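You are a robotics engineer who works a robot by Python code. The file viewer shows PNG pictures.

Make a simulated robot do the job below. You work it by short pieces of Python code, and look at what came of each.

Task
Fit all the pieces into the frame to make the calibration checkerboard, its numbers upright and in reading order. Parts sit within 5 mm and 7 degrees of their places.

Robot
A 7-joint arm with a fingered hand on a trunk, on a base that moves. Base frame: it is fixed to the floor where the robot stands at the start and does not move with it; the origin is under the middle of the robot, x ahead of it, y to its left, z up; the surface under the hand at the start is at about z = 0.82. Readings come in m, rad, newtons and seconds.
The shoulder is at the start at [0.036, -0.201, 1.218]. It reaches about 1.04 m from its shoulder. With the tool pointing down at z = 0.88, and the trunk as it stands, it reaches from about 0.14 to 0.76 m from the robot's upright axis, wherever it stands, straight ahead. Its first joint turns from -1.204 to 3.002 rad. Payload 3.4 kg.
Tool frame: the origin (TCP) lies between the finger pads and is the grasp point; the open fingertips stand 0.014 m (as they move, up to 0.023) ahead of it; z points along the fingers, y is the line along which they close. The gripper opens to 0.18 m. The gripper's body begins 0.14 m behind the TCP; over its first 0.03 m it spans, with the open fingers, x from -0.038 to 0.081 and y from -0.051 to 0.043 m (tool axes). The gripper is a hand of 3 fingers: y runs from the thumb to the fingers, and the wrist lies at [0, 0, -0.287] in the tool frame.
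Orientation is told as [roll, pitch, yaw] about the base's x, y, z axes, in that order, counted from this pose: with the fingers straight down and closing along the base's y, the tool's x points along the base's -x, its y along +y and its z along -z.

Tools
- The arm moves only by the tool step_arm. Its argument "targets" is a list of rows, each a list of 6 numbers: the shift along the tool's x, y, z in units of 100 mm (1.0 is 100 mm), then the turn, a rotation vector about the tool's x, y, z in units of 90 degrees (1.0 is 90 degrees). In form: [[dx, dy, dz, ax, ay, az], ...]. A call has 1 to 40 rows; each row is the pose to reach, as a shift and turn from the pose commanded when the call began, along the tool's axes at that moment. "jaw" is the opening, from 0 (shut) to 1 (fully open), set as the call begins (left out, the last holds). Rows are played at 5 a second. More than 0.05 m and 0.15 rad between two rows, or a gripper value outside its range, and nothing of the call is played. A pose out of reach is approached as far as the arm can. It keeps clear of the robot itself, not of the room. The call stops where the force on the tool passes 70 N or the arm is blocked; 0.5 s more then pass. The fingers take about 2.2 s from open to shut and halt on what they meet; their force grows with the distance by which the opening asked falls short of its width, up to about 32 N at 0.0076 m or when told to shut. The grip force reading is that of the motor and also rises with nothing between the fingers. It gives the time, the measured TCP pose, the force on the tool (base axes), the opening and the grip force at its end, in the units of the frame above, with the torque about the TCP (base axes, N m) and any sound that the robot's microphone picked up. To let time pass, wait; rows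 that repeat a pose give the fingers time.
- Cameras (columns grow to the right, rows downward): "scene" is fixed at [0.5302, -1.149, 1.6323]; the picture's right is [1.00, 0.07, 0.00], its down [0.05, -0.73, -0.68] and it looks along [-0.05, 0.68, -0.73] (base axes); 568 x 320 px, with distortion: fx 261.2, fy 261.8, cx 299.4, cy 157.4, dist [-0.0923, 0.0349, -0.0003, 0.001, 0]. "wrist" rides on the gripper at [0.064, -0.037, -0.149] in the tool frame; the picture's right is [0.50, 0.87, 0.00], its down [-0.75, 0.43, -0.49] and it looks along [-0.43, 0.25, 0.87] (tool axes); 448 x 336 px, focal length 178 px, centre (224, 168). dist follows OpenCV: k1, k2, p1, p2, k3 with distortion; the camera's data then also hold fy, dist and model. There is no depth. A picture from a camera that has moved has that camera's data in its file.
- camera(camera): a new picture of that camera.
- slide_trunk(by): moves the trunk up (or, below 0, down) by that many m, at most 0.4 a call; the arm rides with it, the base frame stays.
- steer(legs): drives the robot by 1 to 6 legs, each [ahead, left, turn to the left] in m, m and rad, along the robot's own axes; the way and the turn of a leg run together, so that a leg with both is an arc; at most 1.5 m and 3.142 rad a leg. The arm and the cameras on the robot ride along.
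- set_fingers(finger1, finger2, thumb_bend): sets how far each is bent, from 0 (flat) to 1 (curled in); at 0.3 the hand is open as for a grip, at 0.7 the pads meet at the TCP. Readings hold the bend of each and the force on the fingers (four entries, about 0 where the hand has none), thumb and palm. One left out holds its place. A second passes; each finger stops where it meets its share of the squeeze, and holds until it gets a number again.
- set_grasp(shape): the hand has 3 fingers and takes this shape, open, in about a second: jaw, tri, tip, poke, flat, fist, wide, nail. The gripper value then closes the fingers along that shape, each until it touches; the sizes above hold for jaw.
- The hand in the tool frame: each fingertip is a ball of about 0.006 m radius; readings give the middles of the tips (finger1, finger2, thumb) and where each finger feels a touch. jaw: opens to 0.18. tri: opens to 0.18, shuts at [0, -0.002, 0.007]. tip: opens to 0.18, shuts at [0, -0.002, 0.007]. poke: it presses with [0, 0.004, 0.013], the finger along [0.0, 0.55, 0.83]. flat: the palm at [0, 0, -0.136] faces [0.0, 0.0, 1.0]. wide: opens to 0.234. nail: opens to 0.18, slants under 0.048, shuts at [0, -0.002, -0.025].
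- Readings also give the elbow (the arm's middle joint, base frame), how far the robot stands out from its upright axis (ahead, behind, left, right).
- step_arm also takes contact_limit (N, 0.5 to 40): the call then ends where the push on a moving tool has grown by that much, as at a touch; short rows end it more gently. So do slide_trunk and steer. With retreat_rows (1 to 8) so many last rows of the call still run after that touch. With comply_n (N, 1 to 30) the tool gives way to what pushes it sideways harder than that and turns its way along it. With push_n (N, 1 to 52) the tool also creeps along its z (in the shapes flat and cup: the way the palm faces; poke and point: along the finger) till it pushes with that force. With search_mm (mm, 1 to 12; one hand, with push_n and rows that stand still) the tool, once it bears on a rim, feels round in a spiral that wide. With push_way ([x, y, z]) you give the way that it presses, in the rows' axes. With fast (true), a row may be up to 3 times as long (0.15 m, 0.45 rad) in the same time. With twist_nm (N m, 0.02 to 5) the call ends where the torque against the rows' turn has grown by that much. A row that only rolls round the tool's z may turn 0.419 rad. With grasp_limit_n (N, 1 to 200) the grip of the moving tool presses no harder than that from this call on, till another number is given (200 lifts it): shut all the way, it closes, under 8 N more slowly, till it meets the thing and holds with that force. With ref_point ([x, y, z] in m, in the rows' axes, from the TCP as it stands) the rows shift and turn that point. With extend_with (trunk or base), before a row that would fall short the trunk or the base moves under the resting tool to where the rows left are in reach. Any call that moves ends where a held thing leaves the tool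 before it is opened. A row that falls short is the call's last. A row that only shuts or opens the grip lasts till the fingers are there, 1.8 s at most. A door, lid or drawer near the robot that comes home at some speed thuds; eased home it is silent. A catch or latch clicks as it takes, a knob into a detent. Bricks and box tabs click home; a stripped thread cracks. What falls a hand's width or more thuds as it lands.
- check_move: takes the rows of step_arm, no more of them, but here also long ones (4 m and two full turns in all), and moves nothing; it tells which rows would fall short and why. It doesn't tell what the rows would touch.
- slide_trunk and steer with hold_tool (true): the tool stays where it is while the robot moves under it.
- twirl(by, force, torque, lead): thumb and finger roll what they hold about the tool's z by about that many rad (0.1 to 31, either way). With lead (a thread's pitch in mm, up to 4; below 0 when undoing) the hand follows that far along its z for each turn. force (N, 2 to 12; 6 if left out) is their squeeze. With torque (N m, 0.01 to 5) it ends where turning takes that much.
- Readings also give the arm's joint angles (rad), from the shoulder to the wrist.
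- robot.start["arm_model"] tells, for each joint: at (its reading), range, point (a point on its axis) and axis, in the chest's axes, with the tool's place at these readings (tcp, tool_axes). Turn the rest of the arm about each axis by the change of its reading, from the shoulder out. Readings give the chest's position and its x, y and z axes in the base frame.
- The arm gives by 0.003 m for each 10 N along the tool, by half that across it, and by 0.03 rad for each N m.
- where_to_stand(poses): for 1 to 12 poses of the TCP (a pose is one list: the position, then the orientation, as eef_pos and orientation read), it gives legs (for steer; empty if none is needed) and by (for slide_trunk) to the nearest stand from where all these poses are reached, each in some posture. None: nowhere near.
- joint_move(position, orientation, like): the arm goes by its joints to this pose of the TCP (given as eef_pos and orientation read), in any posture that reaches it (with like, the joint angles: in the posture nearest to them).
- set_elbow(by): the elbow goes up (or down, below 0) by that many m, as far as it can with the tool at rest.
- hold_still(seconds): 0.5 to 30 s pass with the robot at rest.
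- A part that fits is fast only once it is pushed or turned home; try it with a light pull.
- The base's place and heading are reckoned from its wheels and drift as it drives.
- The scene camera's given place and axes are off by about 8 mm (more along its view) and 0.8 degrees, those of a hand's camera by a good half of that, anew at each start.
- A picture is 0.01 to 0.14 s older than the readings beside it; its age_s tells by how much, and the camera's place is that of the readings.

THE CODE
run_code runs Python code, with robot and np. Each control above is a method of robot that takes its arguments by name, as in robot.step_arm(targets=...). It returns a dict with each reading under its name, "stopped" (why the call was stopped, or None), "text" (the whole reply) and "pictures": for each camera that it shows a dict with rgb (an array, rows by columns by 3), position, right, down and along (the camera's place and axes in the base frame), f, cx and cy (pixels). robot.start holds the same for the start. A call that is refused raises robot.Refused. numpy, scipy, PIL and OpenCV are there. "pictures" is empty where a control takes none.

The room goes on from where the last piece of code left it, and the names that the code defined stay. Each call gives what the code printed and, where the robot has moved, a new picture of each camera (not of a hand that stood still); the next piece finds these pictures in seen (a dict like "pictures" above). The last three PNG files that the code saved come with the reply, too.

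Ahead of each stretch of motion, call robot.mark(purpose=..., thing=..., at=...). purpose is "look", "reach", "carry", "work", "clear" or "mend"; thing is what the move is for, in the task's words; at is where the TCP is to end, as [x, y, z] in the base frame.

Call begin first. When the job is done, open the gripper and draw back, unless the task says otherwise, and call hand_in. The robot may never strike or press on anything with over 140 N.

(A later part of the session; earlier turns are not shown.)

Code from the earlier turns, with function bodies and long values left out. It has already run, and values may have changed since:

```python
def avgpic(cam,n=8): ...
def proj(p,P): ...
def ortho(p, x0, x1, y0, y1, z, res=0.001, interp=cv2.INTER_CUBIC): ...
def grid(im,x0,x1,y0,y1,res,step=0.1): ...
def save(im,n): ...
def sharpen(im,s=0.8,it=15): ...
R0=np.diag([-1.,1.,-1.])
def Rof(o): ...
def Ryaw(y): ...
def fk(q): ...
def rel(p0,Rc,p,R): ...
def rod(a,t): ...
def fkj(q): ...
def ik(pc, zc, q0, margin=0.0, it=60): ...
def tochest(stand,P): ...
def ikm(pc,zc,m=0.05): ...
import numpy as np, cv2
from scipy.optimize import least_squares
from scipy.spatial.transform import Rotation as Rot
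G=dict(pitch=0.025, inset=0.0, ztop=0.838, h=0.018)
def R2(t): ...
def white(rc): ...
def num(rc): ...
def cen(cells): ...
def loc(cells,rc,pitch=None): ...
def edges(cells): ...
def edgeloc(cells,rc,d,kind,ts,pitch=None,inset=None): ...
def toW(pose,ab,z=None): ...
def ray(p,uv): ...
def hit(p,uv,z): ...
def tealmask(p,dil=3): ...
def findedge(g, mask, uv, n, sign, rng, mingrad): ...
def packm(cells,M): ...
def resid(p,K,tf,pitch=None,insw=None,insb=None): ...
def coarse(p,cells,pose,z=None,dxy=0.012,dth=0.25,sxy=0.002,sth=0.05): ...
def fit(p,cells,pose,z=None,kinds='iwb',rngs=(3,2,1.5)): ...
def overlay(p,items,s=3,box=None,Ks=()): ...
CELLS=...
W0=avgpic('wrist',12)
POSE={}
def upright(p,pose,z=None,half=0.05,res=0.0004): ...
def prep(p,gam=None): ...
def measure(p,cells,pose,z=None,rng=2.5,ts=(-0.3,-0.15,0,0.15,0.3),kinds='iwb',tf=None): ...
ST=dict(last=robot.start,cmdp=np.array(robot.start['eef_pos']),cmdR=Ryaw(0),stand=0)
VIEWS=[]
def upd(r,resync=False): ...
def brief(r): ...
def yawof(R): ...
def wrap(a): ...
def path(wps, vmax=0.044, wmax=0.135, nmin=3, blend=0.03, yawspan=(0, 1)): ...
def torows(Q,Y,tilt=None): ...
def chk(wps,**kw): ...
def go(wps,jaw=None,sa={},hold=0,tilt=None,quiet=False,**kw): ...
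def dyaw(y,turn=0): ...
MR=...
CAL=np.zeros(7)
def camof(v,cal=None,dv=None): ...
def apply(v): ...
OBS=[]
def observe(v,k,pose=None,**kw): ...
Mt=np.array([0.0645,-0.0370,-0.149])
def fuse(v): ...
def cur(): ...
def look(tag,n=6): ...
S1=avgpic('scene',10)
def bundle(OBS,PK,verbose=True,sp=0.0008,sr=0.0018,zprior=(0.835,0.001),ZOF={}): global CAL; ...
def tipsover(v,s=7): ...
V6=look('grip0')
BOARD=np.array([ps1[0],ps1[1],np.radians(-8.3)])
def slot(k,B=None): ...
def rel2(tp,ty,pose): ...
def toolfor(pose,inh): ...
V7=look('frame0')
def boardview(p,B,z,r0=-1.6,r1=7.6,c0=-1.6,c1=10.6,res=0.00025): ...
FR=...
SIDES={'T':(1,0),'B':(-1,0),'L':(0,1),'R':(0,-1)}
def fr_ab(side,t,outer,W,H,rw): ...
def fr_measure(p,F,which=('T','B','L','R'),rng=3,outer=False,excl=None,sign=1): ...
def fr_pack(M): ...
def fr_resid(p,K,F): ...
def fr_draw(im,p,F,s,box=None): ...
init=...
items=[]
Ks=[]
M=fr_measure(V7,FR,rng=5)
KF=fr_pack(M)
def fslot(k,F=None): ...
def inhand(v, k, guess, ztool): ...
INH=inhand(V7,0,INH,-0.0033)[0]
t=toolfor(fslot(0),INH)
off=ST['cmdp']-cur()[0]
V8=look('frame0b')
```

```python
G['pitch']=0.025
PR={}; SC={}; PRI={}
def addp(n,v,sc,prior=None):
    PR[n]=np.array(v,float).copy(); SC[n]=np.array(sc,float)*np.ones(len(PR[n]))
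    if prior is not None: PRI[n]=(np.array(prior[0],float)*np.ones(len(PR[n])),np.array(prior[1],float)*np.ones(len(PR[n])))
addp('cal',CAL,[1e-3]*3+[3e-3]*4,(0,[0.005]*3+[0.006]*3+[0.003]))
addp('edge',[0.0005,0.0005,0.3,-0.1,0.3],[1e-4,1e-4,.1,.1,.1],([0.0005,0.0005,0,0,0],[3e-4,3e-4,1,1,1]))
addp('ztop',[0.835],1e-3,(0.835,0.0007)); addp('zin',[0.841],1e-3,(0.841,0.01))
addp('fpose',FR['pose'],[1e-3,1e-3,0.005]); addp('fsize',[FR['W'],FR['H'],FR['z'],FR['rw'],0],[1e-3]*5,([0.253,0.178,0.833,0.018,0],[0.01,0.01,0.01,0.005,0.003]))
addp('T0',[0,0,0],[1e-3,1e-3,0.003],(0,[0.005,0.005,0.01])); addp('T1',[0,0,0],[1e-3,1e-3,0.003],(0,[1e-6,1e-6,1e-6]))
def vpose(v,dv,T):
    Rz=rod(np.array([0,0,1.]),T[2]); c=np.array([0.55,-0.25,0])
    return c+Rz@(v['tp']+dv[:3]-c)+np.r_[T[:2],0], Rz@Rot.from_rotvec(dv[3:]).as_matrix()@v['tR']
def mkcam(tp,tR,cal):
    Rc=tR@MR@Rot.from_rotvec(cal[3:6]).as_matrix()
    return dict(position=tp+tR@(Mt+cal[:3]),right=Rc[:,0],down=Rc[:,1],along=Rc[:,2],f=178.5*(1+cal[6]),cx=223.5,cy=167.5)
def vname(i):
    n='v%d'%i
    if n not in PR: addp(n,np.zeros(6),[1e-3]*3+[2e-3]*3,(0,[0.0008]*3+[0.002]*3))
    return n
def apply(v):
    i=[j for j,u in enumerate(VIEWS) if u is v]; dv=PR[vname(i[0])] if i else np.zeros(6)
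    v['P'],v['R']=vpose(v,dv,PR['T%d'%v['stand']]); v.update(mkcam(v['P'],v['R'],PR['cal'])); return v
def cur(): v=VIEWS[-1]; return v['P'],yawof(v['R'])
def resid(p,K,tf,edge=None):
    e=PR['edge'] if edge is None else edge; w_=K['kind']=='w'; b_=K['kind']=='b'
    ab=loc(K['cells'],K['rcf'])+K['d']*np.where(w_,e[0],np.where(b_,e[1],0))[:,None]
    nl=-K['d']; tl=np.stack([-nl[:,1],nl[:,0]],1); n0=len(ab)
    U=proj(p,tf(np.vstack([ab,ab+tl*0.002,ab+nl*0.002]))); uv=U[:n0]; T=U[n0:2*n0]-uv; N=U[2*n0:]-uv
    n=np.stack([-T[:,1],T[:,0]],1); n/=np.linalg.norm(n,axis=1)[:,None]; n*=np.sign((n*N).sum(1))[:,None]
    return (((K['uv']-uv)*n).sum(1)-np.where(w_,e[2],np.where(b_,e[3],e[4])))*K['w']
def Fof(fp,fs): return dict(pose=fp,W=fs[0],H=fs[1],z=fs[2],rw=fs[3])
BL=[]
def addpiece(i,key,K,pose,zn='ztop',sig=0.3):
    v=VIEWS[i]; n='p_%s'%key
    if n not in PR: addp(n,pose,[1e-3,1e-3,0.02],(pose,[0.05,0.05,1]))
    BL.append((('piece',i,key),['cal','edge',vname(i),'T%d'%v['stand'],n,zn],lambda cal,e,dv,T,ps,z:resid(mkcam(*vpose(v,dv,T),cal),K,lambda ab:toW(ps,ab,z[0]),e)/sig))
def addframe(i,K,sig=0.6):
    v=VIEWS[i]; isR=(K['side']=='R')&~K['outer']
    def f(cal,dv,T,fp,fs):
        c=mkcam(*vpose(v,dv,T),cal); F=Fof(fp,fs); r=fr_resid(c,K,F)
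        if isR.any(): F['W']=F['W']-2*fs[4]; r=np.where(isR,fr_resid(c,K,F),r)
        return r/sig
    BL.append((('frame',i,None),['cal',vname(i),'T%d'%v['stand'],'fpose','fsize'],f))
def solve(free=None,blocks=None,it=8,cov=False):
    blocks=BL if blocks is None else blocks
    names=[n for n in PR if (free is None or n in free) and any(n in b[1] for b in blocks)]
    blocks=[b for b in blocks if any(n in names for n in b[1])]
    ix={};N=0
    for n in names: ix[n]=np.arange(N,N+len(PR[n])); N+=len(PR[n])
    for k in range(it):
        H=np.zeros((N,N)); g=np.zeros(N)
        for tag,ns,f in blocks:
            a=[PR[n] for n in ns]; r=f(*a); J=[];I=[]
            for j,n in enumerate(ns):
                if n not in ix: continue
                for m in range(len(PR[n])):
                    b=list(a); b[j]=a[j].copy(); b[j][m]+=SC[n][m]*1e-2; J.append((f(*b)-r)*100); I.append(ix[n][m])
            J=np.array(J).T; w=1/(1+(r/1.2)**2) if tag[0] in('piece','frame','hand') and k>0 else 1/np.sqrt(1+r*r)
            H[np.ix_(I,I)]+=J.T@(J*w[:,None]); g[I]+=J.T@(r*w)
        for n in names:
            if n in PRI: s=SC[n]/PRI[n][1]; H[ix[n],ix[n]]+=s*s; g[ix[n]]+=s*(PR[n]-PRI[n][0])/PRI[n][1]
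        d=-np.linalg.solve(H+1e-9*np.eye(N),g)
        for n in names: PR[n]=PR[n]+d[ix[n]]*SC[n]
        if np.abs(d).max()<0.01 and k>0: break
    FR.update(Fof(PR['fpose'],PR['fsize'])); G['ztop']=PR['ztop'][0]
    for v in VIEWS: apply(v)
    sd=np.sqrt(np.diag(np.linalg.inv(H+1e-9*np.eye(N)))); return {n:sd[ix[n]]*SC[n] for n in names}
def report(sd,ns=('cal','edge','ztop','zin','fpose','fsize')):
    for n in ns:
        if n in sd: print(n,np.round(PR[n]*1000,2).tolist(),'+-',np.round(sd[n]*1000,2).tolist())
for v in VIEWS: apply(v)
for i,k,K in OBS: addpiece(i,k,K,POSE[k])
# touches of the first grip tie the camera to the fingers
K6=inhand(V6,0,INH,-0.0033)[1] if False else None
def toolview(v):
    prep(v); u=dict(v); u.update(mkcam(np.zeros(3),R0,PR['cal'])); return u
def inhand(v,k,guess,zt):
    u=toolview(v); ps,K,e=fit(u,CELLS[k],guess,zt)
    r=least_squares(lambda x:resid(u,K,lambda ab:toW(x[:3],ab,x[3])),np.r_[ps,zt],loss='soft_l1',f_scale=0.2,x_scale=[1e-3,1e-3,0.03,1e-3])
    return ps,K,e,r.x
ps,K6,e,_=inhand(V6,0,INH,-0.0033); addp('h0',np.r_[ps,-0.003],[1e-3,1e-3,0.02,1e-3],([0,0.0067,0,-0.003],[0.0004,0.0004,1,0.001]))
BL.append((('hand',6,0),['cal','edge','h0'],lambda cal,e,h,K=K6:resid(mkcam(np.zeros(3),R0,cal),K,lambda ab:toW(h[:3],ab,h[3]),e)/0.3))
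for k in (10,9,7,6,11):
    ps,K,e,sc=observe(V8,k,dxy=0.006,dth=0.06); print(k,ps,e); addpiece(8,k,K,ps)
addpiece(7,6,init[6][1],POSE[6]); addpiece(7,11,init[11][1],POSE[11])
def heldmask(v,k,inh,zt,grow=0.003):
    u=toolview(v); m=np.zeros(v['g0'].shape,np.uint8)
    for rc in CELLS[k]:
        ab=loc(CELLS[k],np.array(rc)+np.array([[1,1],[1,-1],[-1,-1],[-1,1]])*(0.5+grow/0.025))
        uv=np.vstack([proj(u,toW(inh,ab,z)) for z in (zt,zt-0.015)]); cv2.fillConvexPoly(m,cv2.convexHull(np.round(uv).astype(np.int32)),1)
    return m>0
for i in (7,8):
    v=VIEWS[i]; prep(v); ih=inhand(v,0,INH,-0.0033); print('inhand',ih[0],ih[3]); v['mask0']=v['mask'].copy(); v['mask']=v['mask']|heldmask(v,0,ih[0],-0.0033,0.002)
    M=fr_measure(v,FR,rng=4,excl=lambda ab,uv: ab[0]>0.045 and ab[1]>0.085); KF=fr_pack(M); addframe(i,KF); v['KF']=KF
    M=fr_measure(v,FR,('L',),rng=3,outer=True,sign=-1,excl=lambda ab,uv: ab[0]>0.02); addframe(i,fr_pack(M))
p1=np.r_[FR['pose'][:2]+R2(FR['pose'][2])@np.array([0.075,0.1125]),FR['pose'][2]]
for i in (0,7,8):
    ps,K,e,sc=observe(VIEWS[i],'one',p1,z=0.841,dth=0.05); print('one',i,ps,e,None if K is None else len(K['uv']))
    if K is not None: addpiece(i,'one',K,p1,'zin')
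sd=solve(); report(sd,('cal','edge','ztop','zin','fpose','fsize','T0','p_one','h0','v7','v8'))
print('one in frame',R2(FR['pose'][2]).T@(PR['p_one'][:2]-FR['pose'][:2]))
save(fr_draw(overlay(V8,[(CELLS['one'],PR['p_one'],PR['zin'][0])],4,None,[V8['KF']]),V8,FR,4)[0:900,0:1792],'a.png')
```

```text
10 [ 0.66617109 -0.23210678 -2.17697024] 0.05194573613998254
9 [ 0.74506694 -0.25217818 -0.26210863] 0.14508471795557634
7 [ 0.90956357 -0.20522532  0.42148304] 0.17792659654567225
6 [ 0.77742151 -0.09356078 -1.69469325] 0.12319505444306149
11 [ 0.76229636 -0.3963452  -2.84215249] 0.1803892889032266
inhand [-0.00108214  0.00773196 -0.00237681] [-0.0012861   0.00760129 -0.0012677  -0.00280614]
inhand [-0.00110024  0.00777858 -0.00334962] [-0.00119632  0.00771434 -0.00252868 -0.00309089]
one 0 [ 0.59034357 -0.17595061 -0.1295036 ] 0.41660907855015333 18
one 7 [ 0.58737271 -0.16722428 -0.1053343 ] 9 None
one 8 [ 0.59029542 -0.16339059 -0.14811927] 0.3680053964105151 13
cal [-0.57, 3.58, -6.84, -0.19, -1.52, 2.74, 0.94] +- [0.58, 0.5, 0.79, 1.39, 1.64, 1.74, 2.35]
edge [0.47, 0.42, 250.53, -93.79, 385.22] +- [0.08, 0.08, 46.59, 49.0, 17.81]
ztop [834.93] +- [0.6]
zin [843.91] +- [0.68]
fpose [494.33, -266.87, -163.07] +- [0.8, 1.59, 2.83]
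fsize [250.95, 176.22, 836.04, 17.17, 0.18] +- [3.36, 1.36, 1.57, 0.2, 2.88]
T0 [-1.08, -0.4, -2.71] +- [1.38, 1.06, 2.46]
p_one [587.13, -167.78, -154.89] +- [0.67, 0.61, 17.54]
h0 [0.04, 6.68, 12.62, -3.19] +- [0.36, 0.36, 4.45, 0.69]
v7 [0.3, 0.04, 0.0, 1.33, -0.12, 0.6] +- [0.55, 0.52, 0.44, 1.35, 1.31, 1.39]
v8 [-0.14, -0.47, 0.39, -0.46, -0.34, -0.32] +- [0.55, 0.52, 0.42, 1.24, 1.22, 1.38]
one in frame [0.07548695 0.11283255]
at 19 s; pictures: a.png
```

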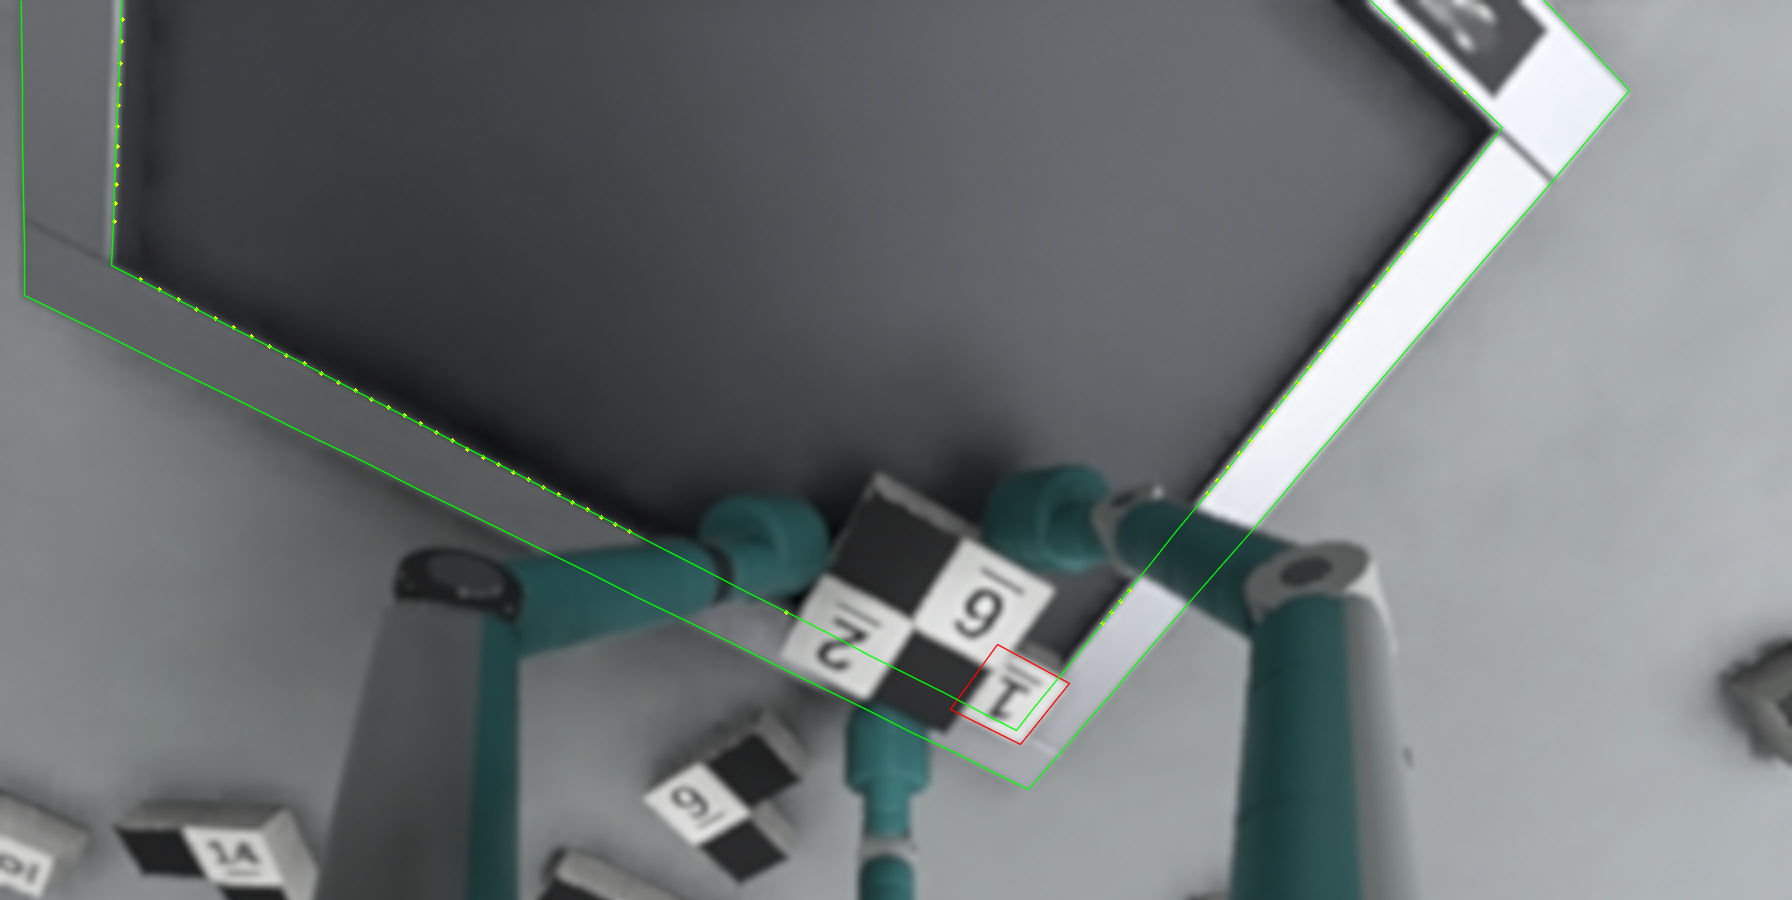

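```python
def heldworld(v,k,guess,zt):
    m=v.get('mask'); 
    if 'mask0' in v: v['mask']=v['mask0']
    ps,K,e,fr=inhand(v,k,guess,zt)
    if m is not None: v['mask']=m
    Rt=v['R']@R0.T; c=v['P']+Rt@np.r_[ps[:2],zt]; ax=Rt@np.r_[np.cos(ps[2]),np.sin(ps[2]),0]
    return ps,np.r_[c[:2],np.arctan2(ax[1],ax[0])],c[2],e,fr
INH,HW,hz,e,fr=heldworld(V8,0,INH,-0.0032); print(INH,HW,hz,e,fr)
tgt=fslot(0); print(tgt, 'offset in board axes mm',R2(tgt[2]).T@(HW[:2]-tgt[:2])*1000,np.degrees(HW[2]-tgt[2]))
for v in VIEWS[3:]:
    print(v['tag'],np.round((v['P']-v['cmdp'])*1000,1),np.round(Rot.from_matrix(v['R']@v['cmdR'].T).as_rotvec()*1000,1),np.round((v['tp0']-v['tp'])*2000,1),v['read']['joint angles'])
```

```text
[-4.21185487e-05  8.04844802e-03 -7.34169057e-03] [ 0.5668176  -0.20651888 -0.15800301] 0.8636527394512474 0.1381070218872885 [ 9.66189699e-05  8.14546026e-03 -8.16571000e-03 -3.51950775e-03]
[ 0.56817312 -0.20300681 -0.16306739] offset in board axes mm [-0.76736342 -3.68554059] 0.29016750688504234
low0 [-2.3  1.   1.1] [ 2.3 -3.4 -1.8] [ 0.3 -0.   1. ] [1.477, 0.021, -1.517, 0.916, 1.419, -1.518, -1.623]
low0b [-1.2  1.4  0.3] [-2.5  2.3 -1.3] [-0.7  0.6  0.6] [1.464, 0.333, -1.531, 1.518, 1.419, -1.557, -1.412]
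touch0 [-0.5  0.7  0.1] [ 1.3 -0.3 -0.6] [ 1.5 -0.2 -0.2] [1.442, 0.333, -1.56, 1.51, 1.4, -1.515, -1.414]
grip0 [-0.7  0.8 -0.5] [ 3.4 -4.8  0.5] [-0.4 -0.8  0.3] [1.445, 0.335, -1.557, 1.517, 1.398, -1.515, -1.408]
frame0 [-0.4 -0.7 -1. ] [-0.1 -3.9  3.5] [-0.9  1.2 -1.8] [1.389, 1.36, -1.386, 1.88, 1.504, -1.546, -0.897]
frame0b [-0.1  0.9 -1.1] [-3.9 -1.4  2.2] [-0.4 -0.4 -0.4] [1.333, 1.367, -1.408, 1.902, 1.468, -1.48, -0.885]
at 19 s; pictures: none, as the robot has not moved
```

```python
def nudge(HW,tgt,dz,**kw):
    # rigid move that brings the held piece from HW to tgt
    P=cur()[0]; dth=wrap(tgt[2]-HW[2]); d=tgt[:2]+R2(dth)@(P[:2]-HW[:2])-P[:2]; c=ST['cmdp']
    return (c[0]+d[0],c[1]+d[1],c[2]+dz,dth)
def boff(HW,tgt): return np.round(np.r_[R2(tgt[2]).T@(HW[:2]-tgt[:2])*1000,np.degrees(wrap(HW[2]-tgt[2]))],2)
def shifted(p,up,left): return np.r_[p[:2]+R2(p[2])@np.array([up,left])*1e-3,p[2]]
tgt=shifted(fslot(0),0,-0.2)
robot.mark(purpose='carry',thing='piece with 2 and 6',at=[tgt[0],tgt[1],0.852])
r=go([nudge(HW,tgt,-0.002)],nmin=2)
V9=look('frame0c'); v=V9; i=9
def frameobs(i,k,inh,zt,land=(),excl=lambda ab,uv: ab[0]>0.045 and ab[1]>0.085):
    v=VIEWS[i]; prep(v); v['mask0']=v['mask'].copy()
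    if k is not None: v['mask']=v['mask']|heldmask(v,k,inh,zt,0.002)
    M=fr_measure(v,FR,rng=3,excl=excl); KF=fr_pack(M); addframe(i,KF); v['KF']=KF
    for j in land:
        ps,K,e=fit(v,CELLS[j],PR['p_%s'%j],None)
        if K is not None and e<0.35: addpiece(i,j,K,ps)
    ps,K,e=fit(v,CELLS['one'],PR['p_one'],PR['zin'][0],rngs=(2,))
    if K is not None: addpiece(i,'one',K,ps,'zin')
apply(v); frameobs(9,0,INH,-0.0032,(10,9,7,6,11)); sd=solve(); report(sd,('zin','fpose','fsize','v9'))
INH,HW,hz,e,fr=heldworld(V9,0,INH,-0.0032); print(INH,hz,e,boff(HW,fslot(0)))
print(np.round((v['P']-v['cmdp'])*1000,1),np.round(Rot.from_matrix(v['R']@v['cmdR'].T).as_rotvec()*1000,1))
```

```text
t 19.7 stop None pos [0.5674, -0.2121, 0.8645] ori [-0.003, -0.002, -0.15] F [-0.3, 0.2, -0.6] open 0.0335 grip 5.2
   q [1.332, 1.363, -1.408, 1.904, 1.464, -1.477, -0.88] ff [4.6, 4.6, 0.1, 0.1, 0.2, 0.0] tips [[0.0292, 0.0167, 0.0085], [-0.0285, 0.0164, 0.0084], [0.0, -0.0222, 0.0073]] base [0.0676, 0.2736, -0.002] chest [0.0877, 0.2641, 1.2211]
   rows 2 err mm [ 0.3 -0.  -1.5] yaw err 0.0079
zin [843.92] +- [0.66]
fpose [494.51, -266.76, -162.3] +- [0.72, 1.55, 2.51]
fsize [251.01, 176.33, 835.79, 17.21, 0.18] +- [3.26, 1.21, 1.38, 0.18, 2.88]
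v9 [-0.43, -0.25, 0.17, 0.2, -0.46, -1.25] +- [0.45, 0.44, 0.36, 1.06, 1.04, 1.16]
[-3.34431197e-05  8.01538131e-03 -7.21113535e-03] 0.8618077150915388 0.14720084319315296 [-0.27 -1.41  0.26]
[-0.4 -0.  -1. ] [-3.2 -2.1  7.4]
at 20 s; pictures: scene, wrist
```

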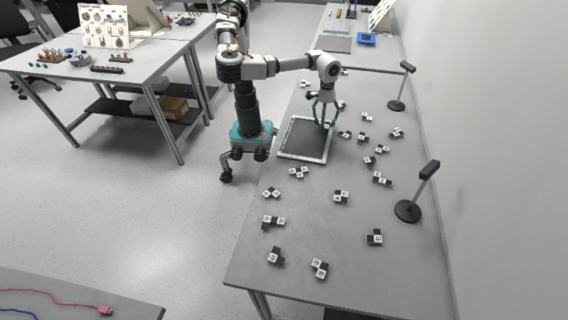

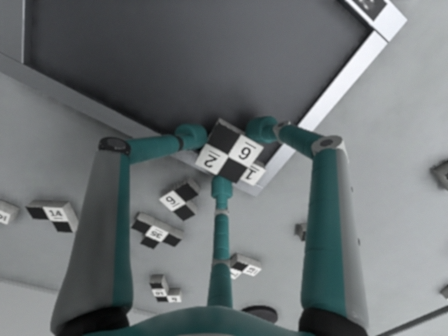

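```python
tgt=shifted(fslot(0),0.1,-0.3); w=nudge(HW,tgt,-0.016); w=(w[0],w[1],w[2],0.0)
r=go([w],vmax=0.003,sa=dict(contact_limit=2.0)); print(r.get('touch'))
v=look('in0'); apply(v); frameobs(10,0,INH,-0.0032,(10,9,7,6,11)); sd=solve(); report(sd,('zin','fpose','fsize','v10'))
INH,HW,hz,e,fr=heldworld(v,0,INH,-0.0032); print(INH,hz,e,fr,boff(HW,fslot(0)))
print(v['P'],np.round((v['P']-w[:3])*1000,1),np.round(Rot.from_matrix(v['R']@v['cmdR'].T).as_rotvec()*1000,1))
save(cv2.resize(v['rgb'][90:230,135:315],None,fx=7,fy=7,interpolation=cv2.INTER_CUBIC),'b.png')
```

```text
t 21.9 stop stopped in row 8: the force on the tool changed by as much as was asked; the commanded pose now lies on the row's line, as far along as the tool got pos [0.5681, -0.2114, 0.8527] ori [-0.003, -0.002, -0.15] F [-0.7, -1.0, 0.5] open 0.0328 grip 4.7
   q [1.307, 1.356, -1.415, 1.897, 1.449, -1.45, -0.878] ff [4.0, 4.3, 0.1, 0.1, 0.6, 0.1] tips [[0.0295, 0.0147, 0.0072], [-0.0284, 0.0167, 0.0077], [-0.0004, -0.0225, 0.0072]] base [0.0676, 0.2736, -0.002] chest [0.0876, 0.2642, 1.2211]
   rows 8 err mm [ 0.5 -0.4  2.7] yaw err 0.0079
[[0.0251, 0.0154, 0.007], [-0.025, 0.0177, 0.009], [-0.0002, -0.0174, 0.0069]]
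zin [843.93] +- [0.65]
fpose [494.67, -266.68, -161.91] +- [0.68, 1.53, 2.33]
fsize [251.08, 176.38, 835.64, 17.23, 0.17] +- [3.17, 1.07, 1.21, 0.17, 2.88]
v10 [-0.42, -0.17, -0.23, 0.62, -0.36, -0.27] +- [0.4, 0.39, 0.33, 0.94, 0.94, 1.02]
[-0.0005598   0.00724981  0.02493325] 0.8488124123227025 0.22614170647152487 [-0.00063959  0.00718976  0.025711   -0.00300358] [-0.51 -0.87  2.1 ]
[ 0.56725729 -0.21075602  0.85203219] [-0.3  0.3  2. ] [ 0.4 -0.6 -0.2]
at 22 s; pictures: scene, wrist, b.png
```

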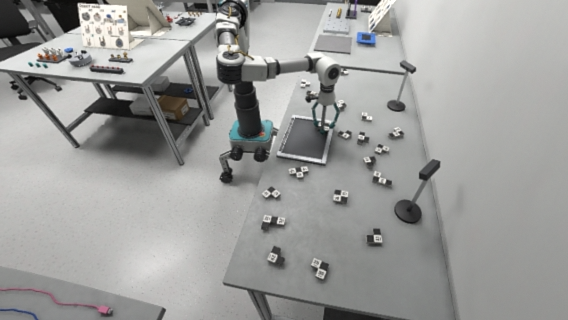

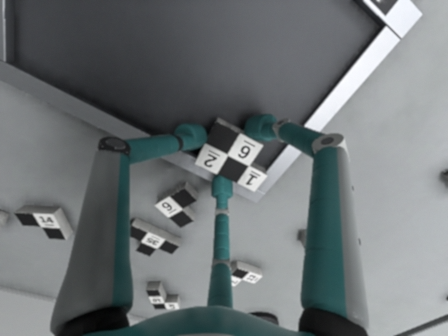

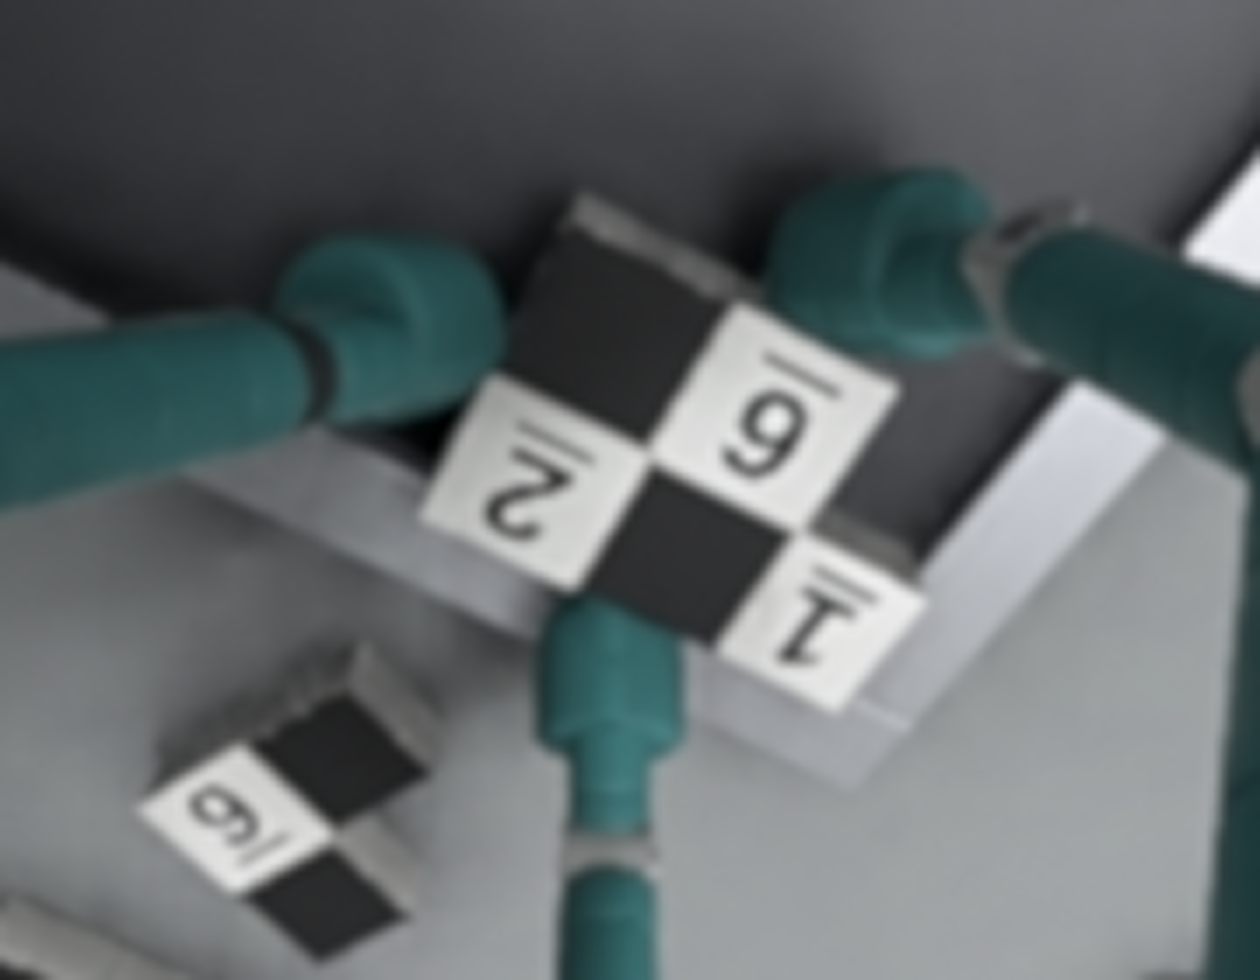

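```python
def fit6(p,cells,pose,z,K):
    def tf(x): 
        R=Rot.from_euler('zyx',[x[2],x[4],x[5]]).as_matrix()
        return lambda ab:np.r_[x[:2],x[3]]+np.c_[ab,np.zeros(len(ab))]@R.T
    r=least_squares(lambda x:resid(p,K,tf(x)),np.r_[pose,z,0,0],loss='soft_l1',f_scale=0.2,x_scale=[1e-3,1e-3,0.03,1e-3,0.03,0.03])
    return r.x,float(np.sqrt(np.mean(r.fun**2)))
for i in (6,8,9,10):
    v=VIEWS[i]; m=v['mask']; v['mask']=v.get('mask0',m); ps,K,e,fr=inhand(v,0,INH,-0.0032); x,e6=fit6(toolview(v),CELLS[0],ps,-0.0032,K); v['mask']=m
    print(v['tag'],np.round(x[[0,1,3]]*1000,2),np.round(np.degrees(x[[2,4,5]]),2),round(e,3),round(e6,3),len(K['uv']))
print(r['text'])
```

```text
grip0 [ 0.38  6.72 -3.82] [1.01 0.2  1.28] 0.12 0.086 44
frame0b [ 0.49  8.17 -4.28] [-0.05  0.12  2.03] 0.154 0.072 43
frame0c [ 0.45  8.14 -4.2 ] [-0.04  0.16  2.08] 0.155 0.07 43
in0 [-0.35  7.13 -3.55] [2.25 1.37 2.72] 0.226 0.067 42
time_s: 21.9
eef_pos: [0.5681, -0.2114, 0.8527]
orientation: [-0.003, -0.002, -0.15]
ft_force: [-0.7, -1.0, 0.5]
moment: [0.02, -0.03, 0.01]
opening: 0.0328
grip_force: 4.7
shape: fingers
bend: [0.58, 0.58, 0.63]
finger forces: [4.0, 4.3, 0.1, 0.1, 0.6, 0.1]
fingertips: [[0.0295, 0.0147, 0.0072], [-0.0284, 0.0167, 0.0077], [-0.0004, -0.0225, 0.0072]]
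touch: [[0.0251, 0.0154, 0.007], [-0.025, 0.0177, 0.009], [-0.0002, -0.0174, 0.0069]]
joint angles: [1.307, 1.356, -1.415, 1.897, 1.449, -1.45, -0.878]
elbow: [0.2119, -0.3012, 1.1862]
joints allow a turn about the tool's z of: [3.84, -2.094]
trunk travel left (down, up): [-0.327, 0.215]
robot x, y, heading: [0.0676, 0.2736, -0.002]
stands out: [0.573, 0.272, 0.259, 0.649]
chest position: [0.0876, 0.2642, 1.2211]
chest axes: [[0.9986, -0.0024, -0.0528], [0.0027, 1.0, 0.006], [0.0528, -0.0061, 0.9986]]
stopped in row 8: the force on the tool changed by as much as was asked; the commanded pose now lies on the row's line, as far along as the tool got
at 22 s; pictures: none, as the robot has not moved
```

```python
w=nudge(HW,shifted(fslot(0),-0.1,-0.4),-0.0007)
r=go([w],nmin=2)
c=ST['cmdp'].copy()
robot.mark(purpose='clear',thing='piece with 2 and 6',at=[c[0],c[1],0.885])
def release(jaw,wps,still=2,**kw):
    Q,Y=path(wps,**kw); rows,R=torows(Q,Y); rows=[[0.]*6]*still+rows
    c=robot.check_move(targets=rows)['text'].split('\n')[0]
    if 'every row is in reach' not in c: raise RuntimeError(c)
    r=robot.step_arm(targets=rows,jaw=float(jaw)); ST['cmdp']=Q[-1].copy(); ST['cmdR']=R; upd(r); brief(r); return r
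r=release(0.42,[(c[0],c[1],0.885,0)],vmax=0.02)
v=look('after0'); apply(v); frameobs(11,None,None,None,(10,9,7,6,11))
ps,K,e,sc=observe(v,0,fslot(0),z=PR['zin'][0],dxy=0.004,dth=0.1); addpiece(11,'in0',K,ps,'zin'); sd=solve(); report(sd,('zin','fpose','fsize','v11'))
print(e,boff(PR['p_in0'],fslot(0)),fit6(v,CELLS[0],PR['p_in0'],PR['zin'][0],K))
save(cv2.resize(v['rgb'][70:210,135:315],None,fx=7,fy=7,interpolation=cv2.INTER_CUBIC),'b.png')
```

```text
t 22.9 stop None pos [0.5676, -0.2105, 0.8511] ori [0.004, -0.001, -0.194] F [-1.2, 0.6, 2.3] open 0.0335 grip 5.8
   q [1.306, 1.354, -1.412, 1.89, 1.456, -1.449, -0.841] ff [4.8, 5.8, 0.1, 0.1, 0.5, 0.1] tips [[0.0298, 0.016, 0.0081], [-0.0289, 0.0174, 0.0081], [0.0005, -0.0219, 0.0071]] base [0.0676, 0.2736, -0.002] chest [0.0875, 0.2643, 1.2211]
   rows 2 err mm [-0.7  0.5 -0.9] yaw err -0.0073
t 25.6 stop None pos [0.567, -0.2092, 0.8842] ori [0.004, -0.001, -0.195] F [0.5, -0.1, 0.6] open 0.0763 grip 0.0
   q [1.344, 1.365, -1.372, 1.911, 1.491, -1.52, -0.836] ff [0.0, 0.1, 0.0, 0.0, 0.0, 0.0] tips [[0.0389, 0.022, 0.0071], [-0.0387, 0.0229, 0.0062], [0.0007, -0.0439, 0.007]] base [0.0676, 0.2736, -0.002] chest [0.0876, 0.2641, 1.2211]
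zin [843.98] +- [0.64]
fpose [494.71, -266.6, -161.66] +- [0.65, 1.52, 2.19]
fsize [251.28, 176.37, 835.51, 17.23, 0.16] +- [3.12, 0.96, 1.14, 0.17, 2.88]
v11 [-0.21, -0.44, 0.14, 0.47, 0.03, 0.71] +- [0.36, 0.35, 0.31, 0.97, 0.9, 0.93]
0.6756003228147429 [-0.06  0.37 -1.62] (array([ 0.56867951, -0.20225154, -0.1809592 ,  0.84333166, -0.0134489 ,
        0.04174747]), 0.09063873033225375)
at 26 s; pictures: scene, wrist, b.png
```

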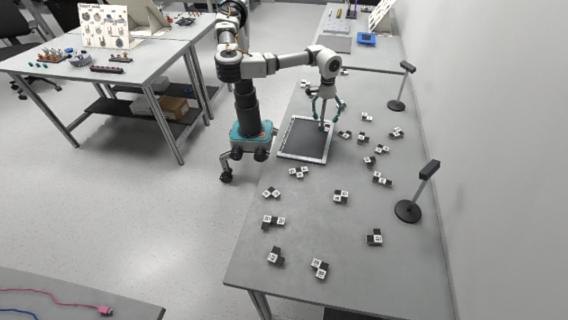

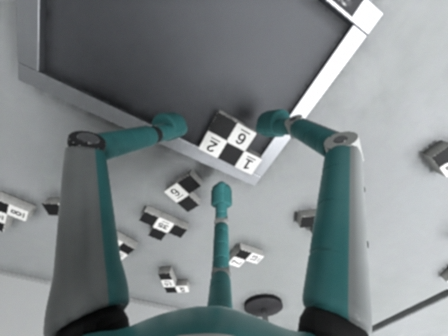

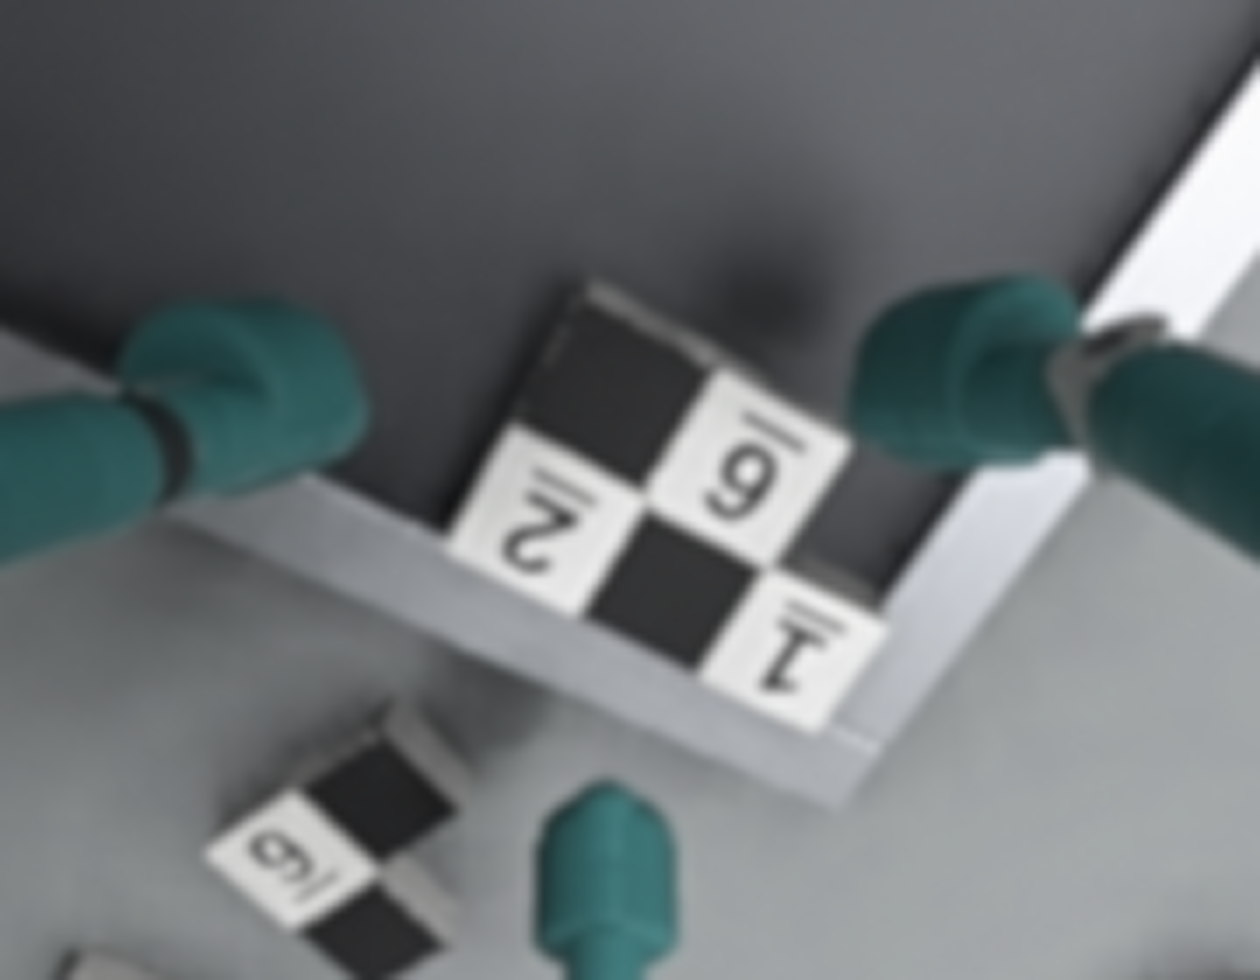

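```python
OCC={(0,0):'one'}; PLACED=[]
def measure(p,cells,pose,z=None,rng=2.5,ts=(-0.3,-0.15,0,0.15,0.3),kinds='iwb',tf=None):
    prep(p); out=[]; inframe=z is not None and abs(z-PR['zin'][0])<0.002 and p['position'][2]>0.5
    f=(lambda ab: toW(pose,ab,z)) if tf is None else tf
    for rc,d,kind in edges(cells):
        if kind not in kinds: continue
        nb=(rc[0]+d[0],rc[1]+d[1])
        if inframe and kind=='b' and nb in OCC: continue
        ab,nl=edgeloc(cells,rc,d,kind,np.array(ts),inset=0.0003); tl=np.array([-nl[1],nl[0]])
        uv=proj(p,f(ab)); T=proj(p,f(ab+tl*0.002))-uv; N=proj(p,f(ab+nl*0.002))-uv
        for k in range(len(ts)):
            n=np.array([-T[k,1],T[k,0]]); n/=np.linalg.norm(n)+1e-12
            if n@N[k]<0: n=-n
            r=findedge(p['g'],p['mask'],uv[k],n,1 if kind=='b' else -1,rng,0.012)
            if r is None: continue
            q,gr,vin,vout=r
            if kind in 'iw' and vin<0.3: continue
            if kind=='i' and vout>0.3*vin: continue
            if kind=='b' and vin>0.16: continue
            out.append((rc,d,kind,ts[k],q,gr))
    return out
def setplaced(k):
    for rc in CELLS[k]: OCC[rc]=k
    if k not in PLACED: PLACED.append(k)
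setplaced(0); BL.pop()
v=VIEWS[11]; ps,K,e=fit(v,CELLS[0],PR['p_in0'],PR['zin'][0]); addpiece(11,'in0',K,ps,'zin'); sd=solve()
print(e,boff(PR['p_in0'],fslot(0)),fit6(v,CELLS[0],PR['p_in0'],PR['zin'][0],K),boff(PR['p_one'],fslot('one')))
CELLS.update({13:[(3,0),(3,1),(4,0),(4,1)],17:[(4,2),(5,2),(6,2),(6,1)],'x':[(3,5),(4,5),(4,6)],'y':[(5,0),(5,1),(6,0)]})
ALL=[0,1,2,3,4,5,6,7,9,10,11,12,13,14,15,17,18,19,'x','y']
OWN={rc:k for k in ALL+['one'] for rc in CELLS[k]}; print(len(OWN))
from scipy.optimize import linprog
def neigh(k,d):
    s=set()
    for rc in CELLS[k]:
        nb=(rc[0]+d[0],rc[1]+d[1]); o=OWN.get(nb,'wall')
        if o!=k: s.add(o)
    return s
NB={(k,d):neigh(k,d) for k in ALL for d in ((1,0),(-1,0),(0,1),(0,-1))}
def lp(order,axis,gmin=0.35,cap=3.6,fixed={}):
    # shifts (down or right, mm) and total play at the moment of going in
    n=len(order); ix={k:i for i,k in enumerate(order)}; dp=(1,0) if axis==0 else (0,1); dm=(-dp[0],-dp[1])
    A=[];b=[]; N=3*n+1   # shift, play, abs shift, min play
    def row(): return np.zeros(N)
    gap=lambda o:1.2 if o=='wall' else 1.0
    for k in order:
        i=ix[k]
        for o in NB[k,dp]:
            if k in fixed and (o in fixed or o not in ix): continue
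            a=row(); a[i]=1
            if o in ix: a[ix[o]]=-1
            A.append(a); b.append(gap(o)-gmin)
        for o in NB[k,dm]:
            if o not in ix and k not in fixed: a=row(); a[i]=-1; A.append(a); b.append(gap(o)-gmin)
        if k not in fixed:
          for o in NB[k,dp]:
            for q in NB[k,dm]:
                if ix.get(o,-1)<i and ix.get(q,-1)<i:
                    a=row(); a[n+i]=1
                    if o in ix: a[ix[o]]-=1
                    if q in ix: a[ix[q]]+=1
                    A.append(a); b.append(gap(o)+gap(q))
        a=row(); a[-1]=1; a[n+i]=-1; A.append(a); b.append(0)
        for s in (1,-1): a=row(); a[i]=s; a[2*n+i]=-1; A.append(a); b.append(0)
    c=np.r_[np.zeros(n),-np.ones(n),0.02*np.ones(n),-3]
    bd=[(fixed[k],fixed[k]) if k in fixed else (-2.2,2.2) for k in order]+[(0,cap)]*n+[(0,9)]*n+[(0,cap)]
    r=linprog(c,A_ub=np.array(A),b_ub=b,bounds=bd,method='highs'); 
    return r.x[:n],r.x[n:2*n]
def show(order,fx=({0:0},{0:0})):
    a,b=lp(order,0,fixed=fx[0]),lp(order,1,fixed=fx[1])
    print(' '.join('%s[%.1f,%.1f|%.1f,%.1f]'%(k,a[0][i],b[0][i],a[1][i],b[1][i]) for i,k in enumerate(order)))
    return a,b
show([0,1,6,3,5,4,9,2,10,15,'y',7,11,'x',12,18,19,14,13,17]);
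show([0,14,13,'y',17,1,6,12,3,5,4,2,7,10,11,'x',15,19,9,18]);
```

```text
0.08625816479338869 [-0.03  0.34 -1.73] (array([ 0.56873455, -0.20223416, -0.18837326,  0.84318659, -0.01190025,
        0.01858668]), 0.06769875762457125) [0.59 0.06 0.23]
70
0[0.0,0.0|3.6,3.6] 1[-0.0,-0.0|3.6,3.6] 6[-0.0,-0.7|3.6,3.6] 3[-0.7,-0.7|3.6,3.6] 5[-1.3,-0.6|2.9,3.6] 4[0.8,-1.3|3.5,3.6] 9[0.8,-0.0|3.6,3.5] 2[-0.0,0.1|3.6,3.6] 10[-0.0,0.1|3.6,3.6] 15[-0.0,0.1|3.6,2.1] y[-0.0,-0.8|3.6,3.6] 7[-0.0,-0.0|2.2,2.1] 11[-0.0,0.8|3.6,2.8] x[-0.0,-1.3|2.9,3.4] 12[-0.0,-0.0|2.2,2.1] 18[-0.0,-0.0|2.9,3.3] 19[-0.0,-0.0|2.9,2.2] 14[-0.7,-0.0|3.6,2.2] 13[-0.0,-0.9|2.6,2.2] 17[-0.0,-0.0|2.2,2.2]
0[0.0,0.0|3.6,3.6] 14[-0.7,-0.3|3.6,2.2] 13[-1.3,-0.3|3.6,3.6] y[-1.4,-0.3|3.5,3.6] 17[0.8,-1.0|3.6,3.6] 1[-0.0,-1.0|2.9,3.6] 6[0.3,-0.7|3.6,3.6] 12[-0.1,-0.7|2.5,3.6] 3[-0.3,-1.6|3.6,3.6] 5[-1.0,-1.6|2.5,3.6] 4[0.8,-1.6|3.2,3.6] 2[-0.1,-1.3|3.6,3.6] 7[-0.1,0.3|3.6,3.5] 10[-0.1,-0.0|3.6,3.6] 11[-0.8,-0.0|3.6,2.6] x[-0.8,-1.6|3.6,3.6] 15[-0.8,-0.0|3.6,2.2] 19[-1.4,-0.0|3.6,3.6] 9[0.8,-0.0|3.6,3.6] 18[-0.0,-0.0|3.6,3.6]
at 26 s; pictures: none, as the robot has not moved
```

```python
def outline(cells,ins=0.0005):
    S=[]; cs=set(cells)
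    for rc,d,kind in edges(cells):
        if kind=='i': continue
        d=np.array(d); t=np.array([-d[1],d[0]]); ends=[]
        for s in (-1,1):
            a=tuple(np.array(rc)+s*t); b=tuple(np.array(rc)+s*t+d)
            if a not in cs: e=0.5-ins/0.025; ty=1       # convex
            elif b in cs: e=0.5+ins/0.025; ty=-1        # concave
            else: e=0.5; ty=0
            ends.append((loc(cells,np.array(rc)+d*(0.5-ins/0.025)+s*t*e),ty))
        S.append((ends[0][0],ends[1][0],-d.astype(float),ends[0][1],ends[1][1]))
    return S
def segd(P,S):
    A=np.array([s[0] for s in S]); B=np.array([s[1] for s in S]); D=B-A
    t=np.clip(((P[...,None,:]-A)*D).sum(-1)/(D*D).sum(-1),0,1); C=A+t[...,None]*D
    return np.linalg.norm(P[...,None,:]-C,axis=-1),C
FANG=np.radians([150,30,-90]); RHO=0.0052
GR={}
def grasps(k):
    if k in GR: return GR[k]
    cells=CELLS[k]; S=outline(cells); Nn=np.array([s[2] for s in S]); cv=np.array([s[j] for s in S for j in (0,1) if s[3+j]==1])
    o=np.arange(-0.022,0.0221,0.001); O=np.array([[a,b] for a in o for b in o]); rs=np.arange(0.052,0.0079,-0.0004); out=[]
    for al in np.radians(np.arange(0,120,15)):
        R_=[];OB=[];CD=[];BC=[];NN=[]
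        for fa in FANG+al:
            u=np.array([np.cos(fa),np.sin(fa)]); P=O[:,None]+rs[None,:,None]*u; d,C=segd(P,S); dm=d.min(-1); h=dm<=RHO
            i=np.argmax(h,1); ok=h.any(1)&(i>0); ar=np.arange(len(O)); di=d[ar,i]; j=di.argmin(1); Cc=C[ar,i,j]
            n=Nn[j]; ob=np.degrees(np.arccos(np.clip(n@u,-1,1)))
            two=((di<=RHO+0.0007)&(np.abs(Nn@n.T).T<0.5)).any(1); cd=np.linalg.norm(Cc[:,None]-cv,axis=-1).min(1)
            ob=np.where(two&(cd>0.008),5,ob); R_.append(np.where(ok,rs[i],np.nan)); OB.append(ob); CD.append(cd); BC.append(P[ar,i]); NN.append(two)
        R_,OB,CD,BC,NN=[np.array(a) for a in (R_,OB,CD,BC,NN)]
        good=np.isfinite(R_).all(0)&(OB.max(0)<31)&(CD.min(0)>0.0075)&(R_.min(0)>0.0115)&(R_.max(0)<0.040)
        for i in np.where(good)[0]:
            T=BC[:,i]; m=min(abs(T[a,0]*T[b,1]-T[a,1]*T[b,0])/np.linalg.norm(T[a]-T[b])*np.sign(T[a,0]*T[b,1]-T[a,1]*T[b,0])*-1 for a,b in ((0,1),(1,2),(2,0)))
            q=(OB[:,i]**2).sum()/300+(np.ptp(R_[:,i])*1000/8)**2+max(0,12-CD[:,i].min()*1000)*0.3+max(0,6-m*1000)*0.15
            out.append(dict(al=al,o=O[i],r=R_[:,i],ob=OB[:,i],cd=CD[:,i].min(),m=m,q=q,balls=T,two=NN[:,i]))
    GR[k]=sorted(out,key=lambda g:g['q']); return GR[k]
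def level(k,g,occ=None):
    # 2: a tip lands on a neighbour, 1: on the rim, 0: free
    occ=OCC if occ is None else occ; lv=[]
    for j in range(3):
        u=np.array([np.cos(FANG[j]+g['al']),np.sin(FANG[j]+g['al'])]); l=0
        for ext,rad in ((0,0.0075),(0.006,0.0095)):
            rc=cen(CELLS[k])-(g['balls'][j]+u*ext)/0.025
            for o in occ:
                if np.linalg.norm(np.maximum(np.abs(rc-o)-0.48,0))*0.025<rad: l=2
            if min(rc[0]+0.5,6.5-rc[0],rc[1]+0.5,9.5-rc[1])*0.025<rad-0.001: l=max(l,1)
        lv.append(l)
    return lv
def gstr(k,g): return 'al %d o %s r %s ob %s cd %.0f m %.0f q %.1f lev %s'%(round(np.degrees(g['al'])),np.round(g['o']*1000),np.round(g['r']*1000,1),np.round(g['ob']),g['cd']*1000,g['m']*1000,g['q'],level(k,g))
def listg(k):
    seen_=set()
    for g in grasps(k):
        key=(round(g['al'],2),max(level(k,g)))
        if key not in seen_: seen_.add(key); print(k,gstr(k,g))
for k in (1,4,5,7,13): listg(k)
```

```text
1 al 75 o [6. 6.] r [20.8 20.  20. ] ob [ 5. 15. 15.] cd 20 m 6 q 1.6 lev [0, 0, 2]
1 al 90 o [1. 8.] r [19.6 20.  24.4] ob [ 5. 30.  0.] cd 12 m 4 q 3.7 lev [0, 0, 2]
1 al 60 o [8. 1.] r [19.6 24.4 20. ] ob [ 5.  0. 30.] cd 12 m 4 q 3.7 lev [0, 0, 2]
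1 al 60 o [6. 0.] r [17.6 25.2 22.4] ob [ 5.  0. 30.] cd 14 m 5 q 4.2 lev [0, 0, 0]
4 al 30 o [1. 0.] r [24.4 19.6 19.6] ob [0. 5. 5.] cd 20 m 10 q 0.5 lev [1, 0, 0]
4 al 15 o [-12.  -6.] r [11.6 32.8 37.2] ob [15.  5. 15.] cd 8 m 7 q 13.0 lev [1, 0, 0]
4 al 45 o [-12.   6.] r [11.6 37.2 32.8] ob [15. 15.  5.] cd 8 m 7 q 13.0 lev [1, 0, 0]
5 al 30 o [  7. -12.] r [24.  20.  20.4] ob [ 0.  5. 30.] cd 13 m -3 q 4.7 lev [0, 0, 0]
5 al 90 o [-7. 12.] r [20.  20.4 24. ] ob [ 5. 30.  0.] cd 12 m -3 q 4.7 lev [0, 0, 0]
5 al 15 o [ -2. -15.] r [15.6 27.6 15.2] ob [15.  5. 15.] cd 14 m -3 q 5.3 lev [0, 0, 0]
5 al 75 o [ 2. 15.] r [27.6 15.2 15.6] ob [ 5. 15. 15.] cd 14 m -3 q 5.3 lev [0, 0, 0]
5 al 45 o [-13.  18.] r [30.  12.  32.8] ob [15. 15.  5.] cd 10 m 2 q 9.6 lev [1, 0, 0]
5 al 105 o [ 13. -18.] r [12.  32.8 30. ] ob [15.  5. 15.] cd 10 m 2 q 9.6 lev [0, 0, 0]
5 al 90 o [-16.  12.] r [19.2 20.4 32.8] ob [30. 30.  0.] cd 11 m -5 q 10.9 lev [0, 1, 0]
7 al 105 o [15. -3.] r [20.8 19.6 21.6] ob [15.  5. 15.] cd 21 m -4 q 3.1 lev [1, 0, 1]
7 al 90 o [11. -6.] r [20.  19.2 24.8] ob [30.  5.  0.] cd 12 m -1 q 4.7 lev [1, 0, 1]
7 al 0 o [18.  1.] r [19.6 20.4 24.4] ob [ 5. 30.  0.] cd 13 m -6 q 5.2 lev [0, 1, 1]
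7 al 30 o [-22.  -6.] r [26.4 19.2 20. ] ob [ 0. 30. 30.] cd 12 m -12 q 9.6 lev [0, 0, 1]
13 al 90 o [4. 0.] r [34.  34.  25.6] ob [30. 30.  0.] cd 11 m 13 q 7.3 lev [0, 1, 0]
13 al 60 o [0. 4.] r [34.  25.6 34. ] ob [30.  0. 30.] cd 11 m 13 q 7.3 lev [0, 1, 0]
13 al 0 o [ 0. -4.] r [34.  34.  25.6] ob [30. 30.  0.] cd 11 m 13 q 7.3 lev [0, 0, 0]
13 al 30 o [-4.  0.] r [25.6 34.  34. ] ob [ 0. 30. 30.] cd 11 m 13 q 7.3 lev [0, 1, 0]
13 al 0 o [ 0. -3.] r [34.  34.  26.4] ob [30. 30.  0.] cd 10 m 14 q 7.4 lev [1, 1, 0]
at 26 s; pictures: none, as the robot has not moved
```

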